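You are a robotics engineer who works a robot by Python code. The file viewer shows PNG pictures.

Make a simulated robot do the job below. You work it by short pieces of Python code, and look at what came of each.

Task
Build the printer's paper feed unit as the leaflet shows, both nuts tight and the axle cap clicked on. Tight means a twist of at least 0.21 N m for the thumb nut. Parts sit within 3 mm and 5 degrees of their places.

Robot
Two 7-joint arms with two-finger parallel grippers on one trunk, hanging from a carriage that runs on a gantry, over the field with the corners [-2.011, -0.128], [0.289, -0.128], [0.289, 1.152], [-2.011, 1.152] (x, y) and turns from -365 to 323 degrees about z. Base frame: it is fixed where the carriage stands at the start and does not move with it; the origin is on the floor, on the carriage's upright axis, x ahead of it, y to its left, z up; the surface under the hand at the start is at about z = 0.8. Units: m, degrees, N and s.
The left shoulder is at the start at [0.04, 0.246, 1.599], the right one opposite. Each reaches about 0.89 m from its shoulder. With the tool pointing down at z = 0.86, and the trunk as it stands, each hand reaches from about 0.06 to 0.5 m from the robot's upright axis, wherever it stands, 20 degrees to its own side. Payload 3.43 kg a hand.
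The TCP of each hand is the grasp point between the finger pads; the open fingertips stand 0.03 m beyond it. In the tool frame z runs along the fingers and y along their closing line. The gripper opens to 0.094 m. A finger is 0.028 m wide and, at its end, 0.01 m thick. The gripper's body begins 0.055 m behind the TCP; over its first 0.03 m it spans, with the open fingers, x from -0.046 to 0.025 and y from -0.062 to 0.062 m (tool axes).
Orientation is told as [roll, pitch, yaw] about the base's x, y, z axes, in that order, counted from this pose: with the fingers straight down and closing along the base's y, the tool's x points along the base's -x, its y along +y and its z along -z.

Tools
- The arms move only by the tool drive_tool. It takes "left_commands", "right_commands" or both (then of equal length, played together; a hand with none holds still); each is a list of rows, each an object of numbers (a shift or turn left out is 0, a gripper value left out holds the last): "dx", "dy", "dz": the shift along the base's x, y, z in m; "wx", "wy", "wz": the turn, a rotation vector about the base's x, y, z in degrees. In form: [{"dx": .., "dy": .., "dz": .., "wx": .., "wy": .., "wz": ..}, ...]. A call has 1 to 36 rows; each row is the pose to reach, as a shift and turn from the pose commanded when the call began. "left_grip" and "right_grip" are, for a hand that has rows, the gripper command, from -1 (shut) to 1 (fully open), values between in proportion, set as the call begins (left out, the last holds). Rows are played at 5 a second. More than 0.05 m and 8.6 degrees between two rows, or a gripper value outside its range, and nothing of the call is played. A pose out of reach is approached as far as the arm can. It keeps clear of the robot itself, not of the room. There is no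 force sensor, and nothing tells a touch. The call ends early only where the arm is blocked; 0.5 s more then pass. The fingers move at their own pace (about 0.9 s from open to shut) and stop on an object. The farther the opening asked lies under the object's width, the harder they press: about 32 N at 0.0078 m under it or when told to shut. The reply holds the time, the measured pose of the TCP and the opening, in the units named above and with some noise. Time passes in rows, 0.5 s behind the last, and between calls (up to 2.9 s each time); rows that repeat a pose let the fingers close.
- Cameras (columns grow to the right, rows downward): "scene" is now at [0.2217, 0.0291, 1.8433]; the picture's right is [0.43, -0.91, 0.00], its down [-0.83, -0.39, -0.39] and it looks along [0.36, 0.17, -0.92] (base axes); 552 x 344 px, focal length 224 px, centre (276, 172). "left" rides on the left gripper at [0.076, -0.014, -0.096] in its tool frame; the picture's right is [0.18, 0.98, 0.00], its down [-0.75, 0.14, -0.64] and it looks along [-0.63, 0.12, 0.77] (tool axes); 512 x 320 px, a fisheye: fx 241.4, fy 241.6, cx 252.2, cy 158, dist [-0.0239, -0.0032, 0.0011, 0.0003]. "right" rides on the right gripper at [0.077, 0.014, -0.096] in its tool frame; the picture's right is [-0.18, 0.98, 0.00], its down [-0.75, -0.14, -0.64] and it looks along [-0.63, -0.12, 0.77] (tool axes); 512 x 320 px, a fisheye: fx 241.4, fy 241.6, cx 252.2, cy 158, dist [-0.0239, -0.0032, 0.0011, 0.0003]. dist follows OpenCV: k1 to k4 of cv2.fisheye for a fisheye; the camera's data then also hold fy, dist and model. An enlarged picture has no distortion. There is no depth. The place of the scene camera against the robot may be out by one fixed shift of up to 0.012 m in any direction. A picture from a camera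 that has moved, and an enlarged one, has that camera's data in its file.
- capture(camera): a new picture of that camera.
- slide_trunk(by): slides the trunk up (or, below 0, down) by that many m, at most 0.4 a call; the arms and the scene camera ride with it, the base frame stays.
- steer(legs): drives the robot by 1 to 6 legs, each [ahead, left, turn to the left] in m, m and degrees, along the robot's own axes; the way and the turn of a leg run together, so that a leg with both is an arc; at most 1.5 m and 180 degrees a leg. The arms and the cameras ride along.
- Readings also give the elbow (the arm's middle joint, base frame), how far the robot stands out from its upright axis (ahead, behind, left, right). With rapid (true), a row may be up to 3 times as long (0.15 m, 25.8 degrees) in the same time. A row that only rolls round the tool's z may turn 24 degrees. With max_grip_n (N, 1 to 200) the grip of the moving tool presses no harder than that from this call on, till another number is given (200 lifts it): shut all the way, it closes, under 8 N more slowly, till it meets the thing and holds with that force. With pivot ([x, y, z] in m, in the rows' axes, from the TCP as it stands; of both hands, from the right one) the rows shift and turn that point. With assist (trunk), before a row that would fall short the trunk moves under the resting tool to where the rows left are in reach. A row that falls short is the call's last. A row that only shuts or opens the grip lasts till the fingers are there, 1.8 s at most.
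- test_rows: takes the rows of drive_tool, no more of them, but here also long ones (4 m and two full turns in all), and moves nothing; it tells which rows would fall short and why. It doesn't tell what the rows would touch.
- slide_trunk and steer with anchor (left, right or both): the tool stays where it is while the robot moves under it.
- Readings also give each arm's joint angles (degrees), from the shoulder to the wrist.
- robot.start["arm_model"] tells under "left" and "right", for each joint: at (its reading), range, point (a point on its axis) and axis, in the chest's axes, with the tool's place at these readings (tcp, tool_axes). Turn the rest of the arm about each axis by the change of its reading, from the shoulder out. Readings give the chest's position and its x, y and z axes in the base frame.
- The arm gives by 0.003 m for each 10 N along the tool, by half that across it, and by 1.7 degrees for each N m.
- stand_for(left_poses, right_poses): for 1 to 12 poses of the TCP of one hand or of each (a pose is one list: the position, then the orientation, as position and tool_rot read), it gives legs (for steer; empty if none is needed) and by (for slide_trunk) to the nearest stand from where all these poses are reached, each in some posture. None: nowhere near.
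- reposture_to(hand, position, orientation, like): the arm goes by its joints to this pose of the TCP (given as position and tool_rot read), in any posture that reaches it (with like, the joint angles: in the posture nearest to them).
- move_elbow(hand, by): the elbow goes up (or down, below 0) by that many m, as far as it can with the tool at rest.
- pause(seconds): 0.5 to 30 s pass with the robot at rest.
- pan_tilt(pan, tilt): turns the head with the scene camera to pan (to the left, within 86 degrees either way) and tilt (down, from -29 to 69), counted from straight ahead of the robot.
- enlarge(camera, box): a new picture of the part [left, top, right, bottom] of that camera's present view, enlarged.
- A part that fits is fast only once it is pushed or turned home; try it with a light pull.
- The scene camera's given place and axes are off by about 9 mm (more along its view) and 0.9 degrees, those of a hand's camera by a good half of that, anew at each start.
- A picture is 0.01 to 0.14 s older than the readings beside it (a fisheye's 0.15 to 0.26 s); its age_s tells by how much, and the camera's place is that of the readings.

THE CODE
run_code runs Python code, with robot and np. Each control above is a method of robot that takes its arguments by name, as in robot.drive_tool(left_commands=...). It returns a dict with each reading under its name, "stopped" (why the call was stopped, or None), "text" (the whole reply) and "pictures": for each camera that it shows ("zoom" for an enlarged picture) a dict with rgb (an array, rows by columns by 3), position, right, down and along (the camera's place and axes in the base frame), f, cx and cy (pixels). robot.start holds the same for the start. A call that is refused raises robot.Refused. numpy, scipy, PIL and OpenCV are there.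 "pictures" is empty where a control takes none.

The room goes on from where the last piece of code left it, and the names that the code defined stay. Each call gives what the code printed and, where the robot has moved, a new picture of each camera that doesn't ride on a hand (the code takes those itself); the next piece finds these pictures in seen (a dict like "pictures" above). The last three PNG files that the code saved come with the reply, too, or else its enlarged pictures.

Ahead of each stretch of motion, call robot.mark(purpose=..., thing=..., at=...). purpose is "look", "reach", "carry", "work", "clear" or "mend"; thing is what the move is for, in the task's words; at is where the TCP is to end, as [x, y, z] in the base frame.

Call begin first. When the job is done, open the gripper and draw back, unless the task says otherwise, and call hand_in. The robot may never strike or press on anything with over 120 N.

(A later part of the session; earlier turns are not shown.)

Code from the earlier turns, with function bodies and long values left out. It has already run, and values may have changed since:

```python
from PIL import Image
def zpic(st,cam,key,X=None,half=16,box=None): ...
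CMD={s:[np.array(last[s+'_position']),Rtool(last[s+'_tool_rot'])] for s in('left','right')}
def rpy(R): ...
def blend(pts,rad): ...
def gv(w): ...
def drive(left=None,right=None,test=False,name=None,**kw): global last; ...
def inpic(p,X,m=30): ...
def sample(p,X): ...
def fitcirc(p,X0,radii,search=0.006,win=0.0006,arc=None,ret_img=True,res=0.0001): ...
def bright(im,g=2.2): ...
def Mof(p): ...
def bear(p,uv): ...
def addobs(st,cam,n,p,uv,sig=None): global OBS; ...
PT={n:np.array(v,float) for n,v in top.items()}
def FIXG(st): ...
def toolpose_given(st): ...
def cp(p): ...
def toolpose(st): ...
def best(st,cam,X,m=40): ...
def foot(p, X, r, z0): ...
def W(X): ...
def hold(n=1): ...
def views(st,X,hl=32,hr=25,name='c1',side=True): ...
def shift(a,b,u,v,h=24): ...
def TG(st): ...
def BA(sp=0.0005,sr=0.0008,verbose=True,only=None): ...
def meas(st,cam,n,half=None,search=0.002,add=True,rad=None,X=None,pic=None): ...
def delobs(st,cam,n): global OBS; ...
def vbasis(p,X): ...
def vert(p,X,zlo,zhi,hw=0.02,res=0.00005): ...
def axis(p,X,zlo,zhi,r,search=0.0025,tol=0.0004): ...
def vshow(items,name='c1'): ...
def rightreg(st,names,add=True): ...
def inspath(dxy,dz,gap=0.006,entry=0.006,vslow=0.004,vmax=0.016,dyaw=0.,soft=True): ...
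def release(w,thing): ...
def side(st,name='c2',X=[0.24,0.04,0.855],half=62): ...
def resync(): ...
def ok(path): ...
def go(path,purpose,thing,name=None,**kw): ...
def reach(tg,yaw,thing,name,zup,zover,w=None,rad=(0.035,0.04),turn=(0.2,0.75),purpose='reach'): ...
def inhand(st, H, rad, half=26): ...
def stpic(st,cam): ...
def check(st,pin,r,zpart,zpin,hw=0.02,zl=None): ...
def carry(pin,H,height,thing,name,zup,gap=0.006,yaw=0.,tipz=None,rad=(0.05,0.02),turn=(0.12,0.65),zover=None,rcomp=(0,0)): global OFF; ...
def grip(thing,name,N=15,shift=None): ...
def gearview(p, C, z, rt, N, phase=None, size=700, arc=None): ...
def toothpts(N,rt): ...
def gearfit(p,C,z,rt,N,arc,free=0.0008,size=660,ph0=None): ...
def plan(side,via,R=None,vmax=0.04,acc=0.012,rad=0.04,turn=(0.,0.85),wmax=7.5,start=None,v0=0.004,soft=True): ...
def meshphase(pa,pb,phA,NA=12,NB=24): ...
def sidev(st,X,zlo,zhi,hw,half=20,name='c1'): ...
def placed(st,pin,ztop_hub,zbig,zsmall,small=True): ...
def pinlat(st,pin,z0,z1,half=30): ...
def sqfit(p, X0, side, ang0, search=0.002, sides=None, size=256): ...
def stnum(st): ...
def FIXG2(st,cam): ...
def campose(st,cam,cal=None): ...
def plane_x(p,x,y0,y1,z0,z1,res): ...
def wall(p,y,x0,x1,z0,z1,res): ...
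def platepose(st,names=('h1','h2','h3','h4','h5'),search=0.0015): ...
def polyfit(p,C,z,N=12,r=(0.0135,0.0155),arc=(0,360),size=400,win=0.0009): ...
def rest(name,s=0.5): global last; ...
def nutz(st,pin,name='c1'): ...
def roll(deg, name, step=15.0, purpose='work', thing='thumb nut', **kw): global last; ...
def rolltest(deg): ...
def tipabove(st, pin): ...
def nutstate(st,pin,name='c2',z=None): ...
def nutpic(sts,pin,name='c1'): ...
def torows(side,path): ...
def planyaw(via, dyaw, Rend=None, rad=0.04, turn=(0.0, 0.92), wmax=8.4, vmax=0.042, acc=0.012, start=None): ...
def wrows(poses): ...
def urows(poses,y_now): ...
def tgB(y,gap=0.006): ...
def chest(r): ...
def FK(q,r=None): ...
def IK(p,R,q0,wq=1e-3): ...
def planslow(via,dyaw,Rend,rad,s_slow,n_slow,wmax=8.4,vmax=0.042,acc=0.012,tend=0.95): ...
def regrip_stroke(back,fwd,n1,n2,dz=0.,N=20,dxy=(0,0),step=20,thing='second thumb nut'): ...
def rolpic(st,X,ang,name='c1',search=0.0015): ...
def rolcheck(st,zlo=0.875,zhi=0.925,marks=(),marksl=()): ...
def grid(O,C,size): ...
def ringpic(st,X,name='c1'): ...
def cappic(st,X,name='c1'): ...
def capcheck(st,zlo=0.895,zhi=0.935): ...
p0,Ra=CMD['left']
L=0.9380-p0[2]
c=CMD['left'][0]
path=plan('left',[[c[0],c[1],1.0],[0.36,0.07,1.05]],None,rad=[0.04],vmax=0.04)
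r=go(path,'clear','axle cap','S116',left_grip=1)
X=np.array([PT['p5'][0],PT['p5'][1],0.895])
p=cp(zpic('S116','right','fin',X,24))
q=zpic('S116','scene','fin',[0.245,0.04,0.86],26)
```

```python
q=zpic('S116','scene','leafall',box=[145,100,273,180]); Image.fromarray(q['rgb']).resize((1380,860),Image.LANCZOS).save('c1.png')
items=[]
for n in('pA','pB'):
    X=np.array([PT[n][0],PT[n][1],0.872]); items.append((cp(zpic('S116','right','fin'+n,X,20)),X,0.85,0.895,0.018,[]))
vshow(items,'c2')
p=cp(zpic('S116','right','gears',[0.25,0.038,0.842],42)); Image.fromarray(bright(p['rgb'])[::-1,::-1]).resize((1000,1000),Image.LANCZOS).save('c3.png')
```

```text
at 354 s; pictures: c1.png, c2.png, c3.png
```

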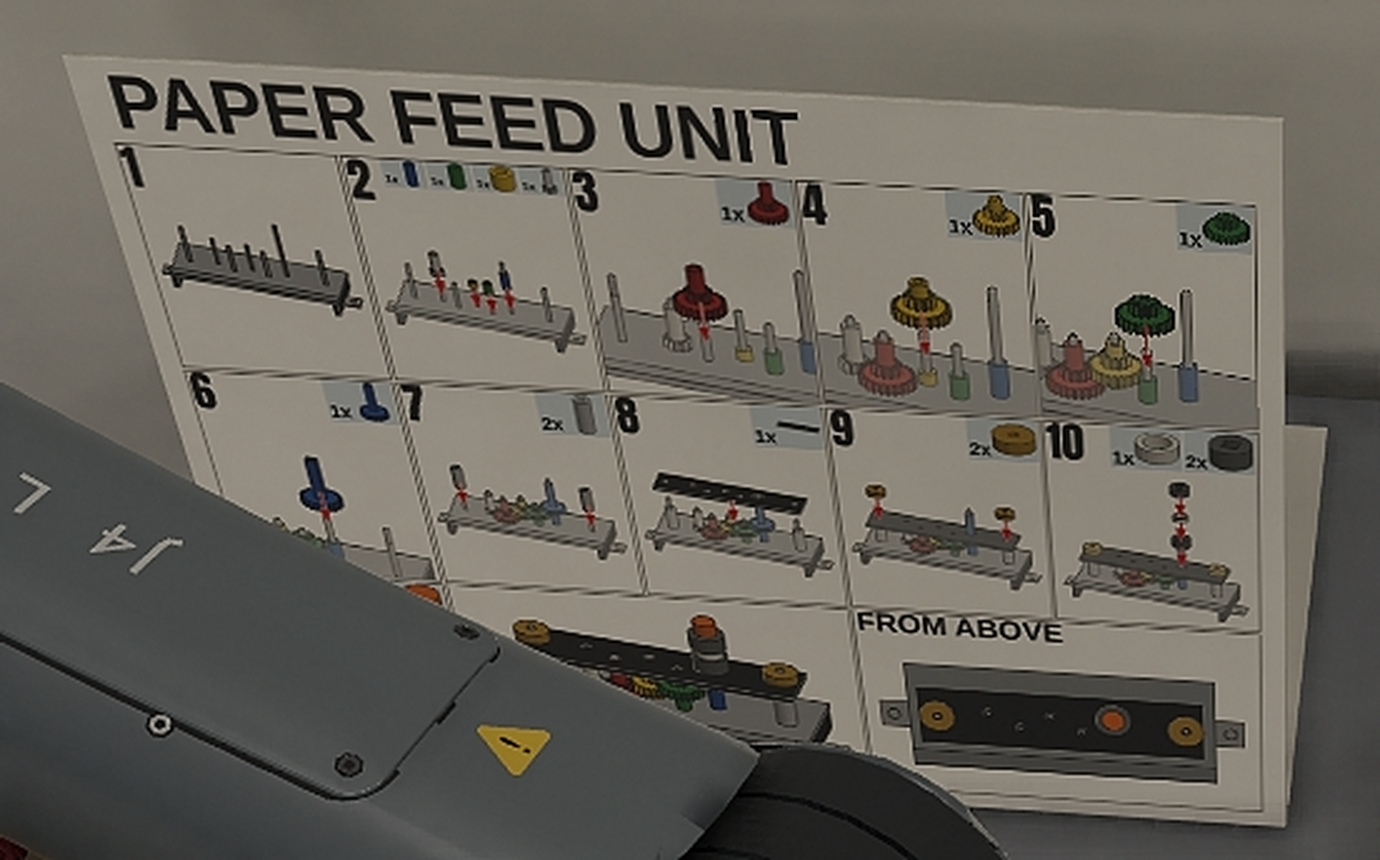

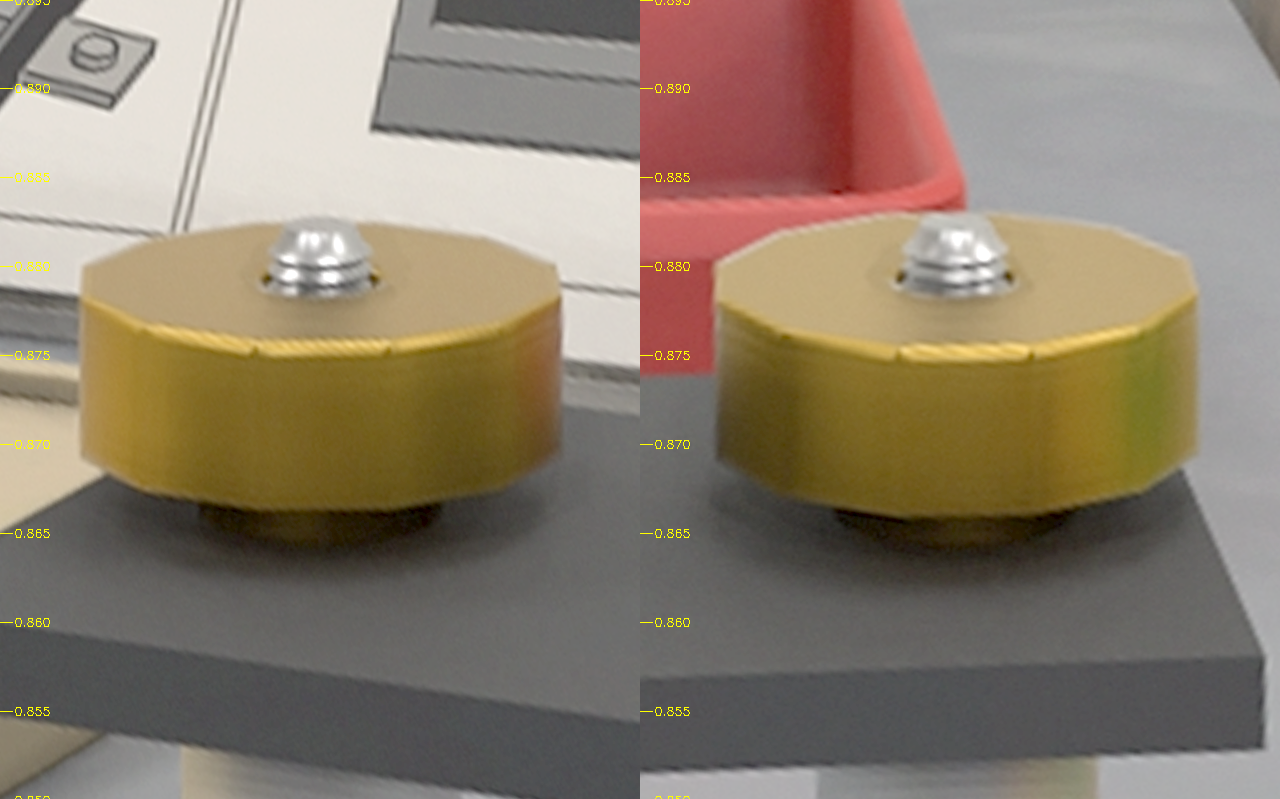

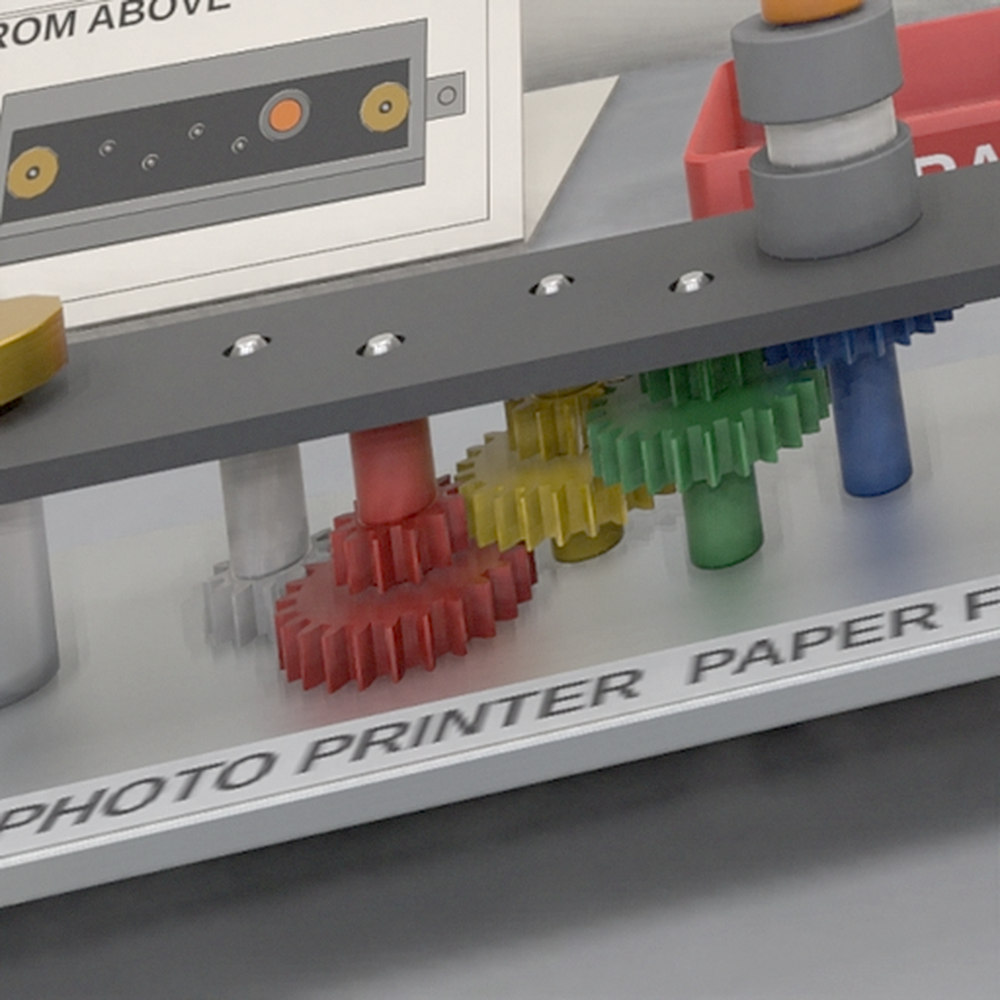

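Request:
hand_in()

```text
Handed in.
```

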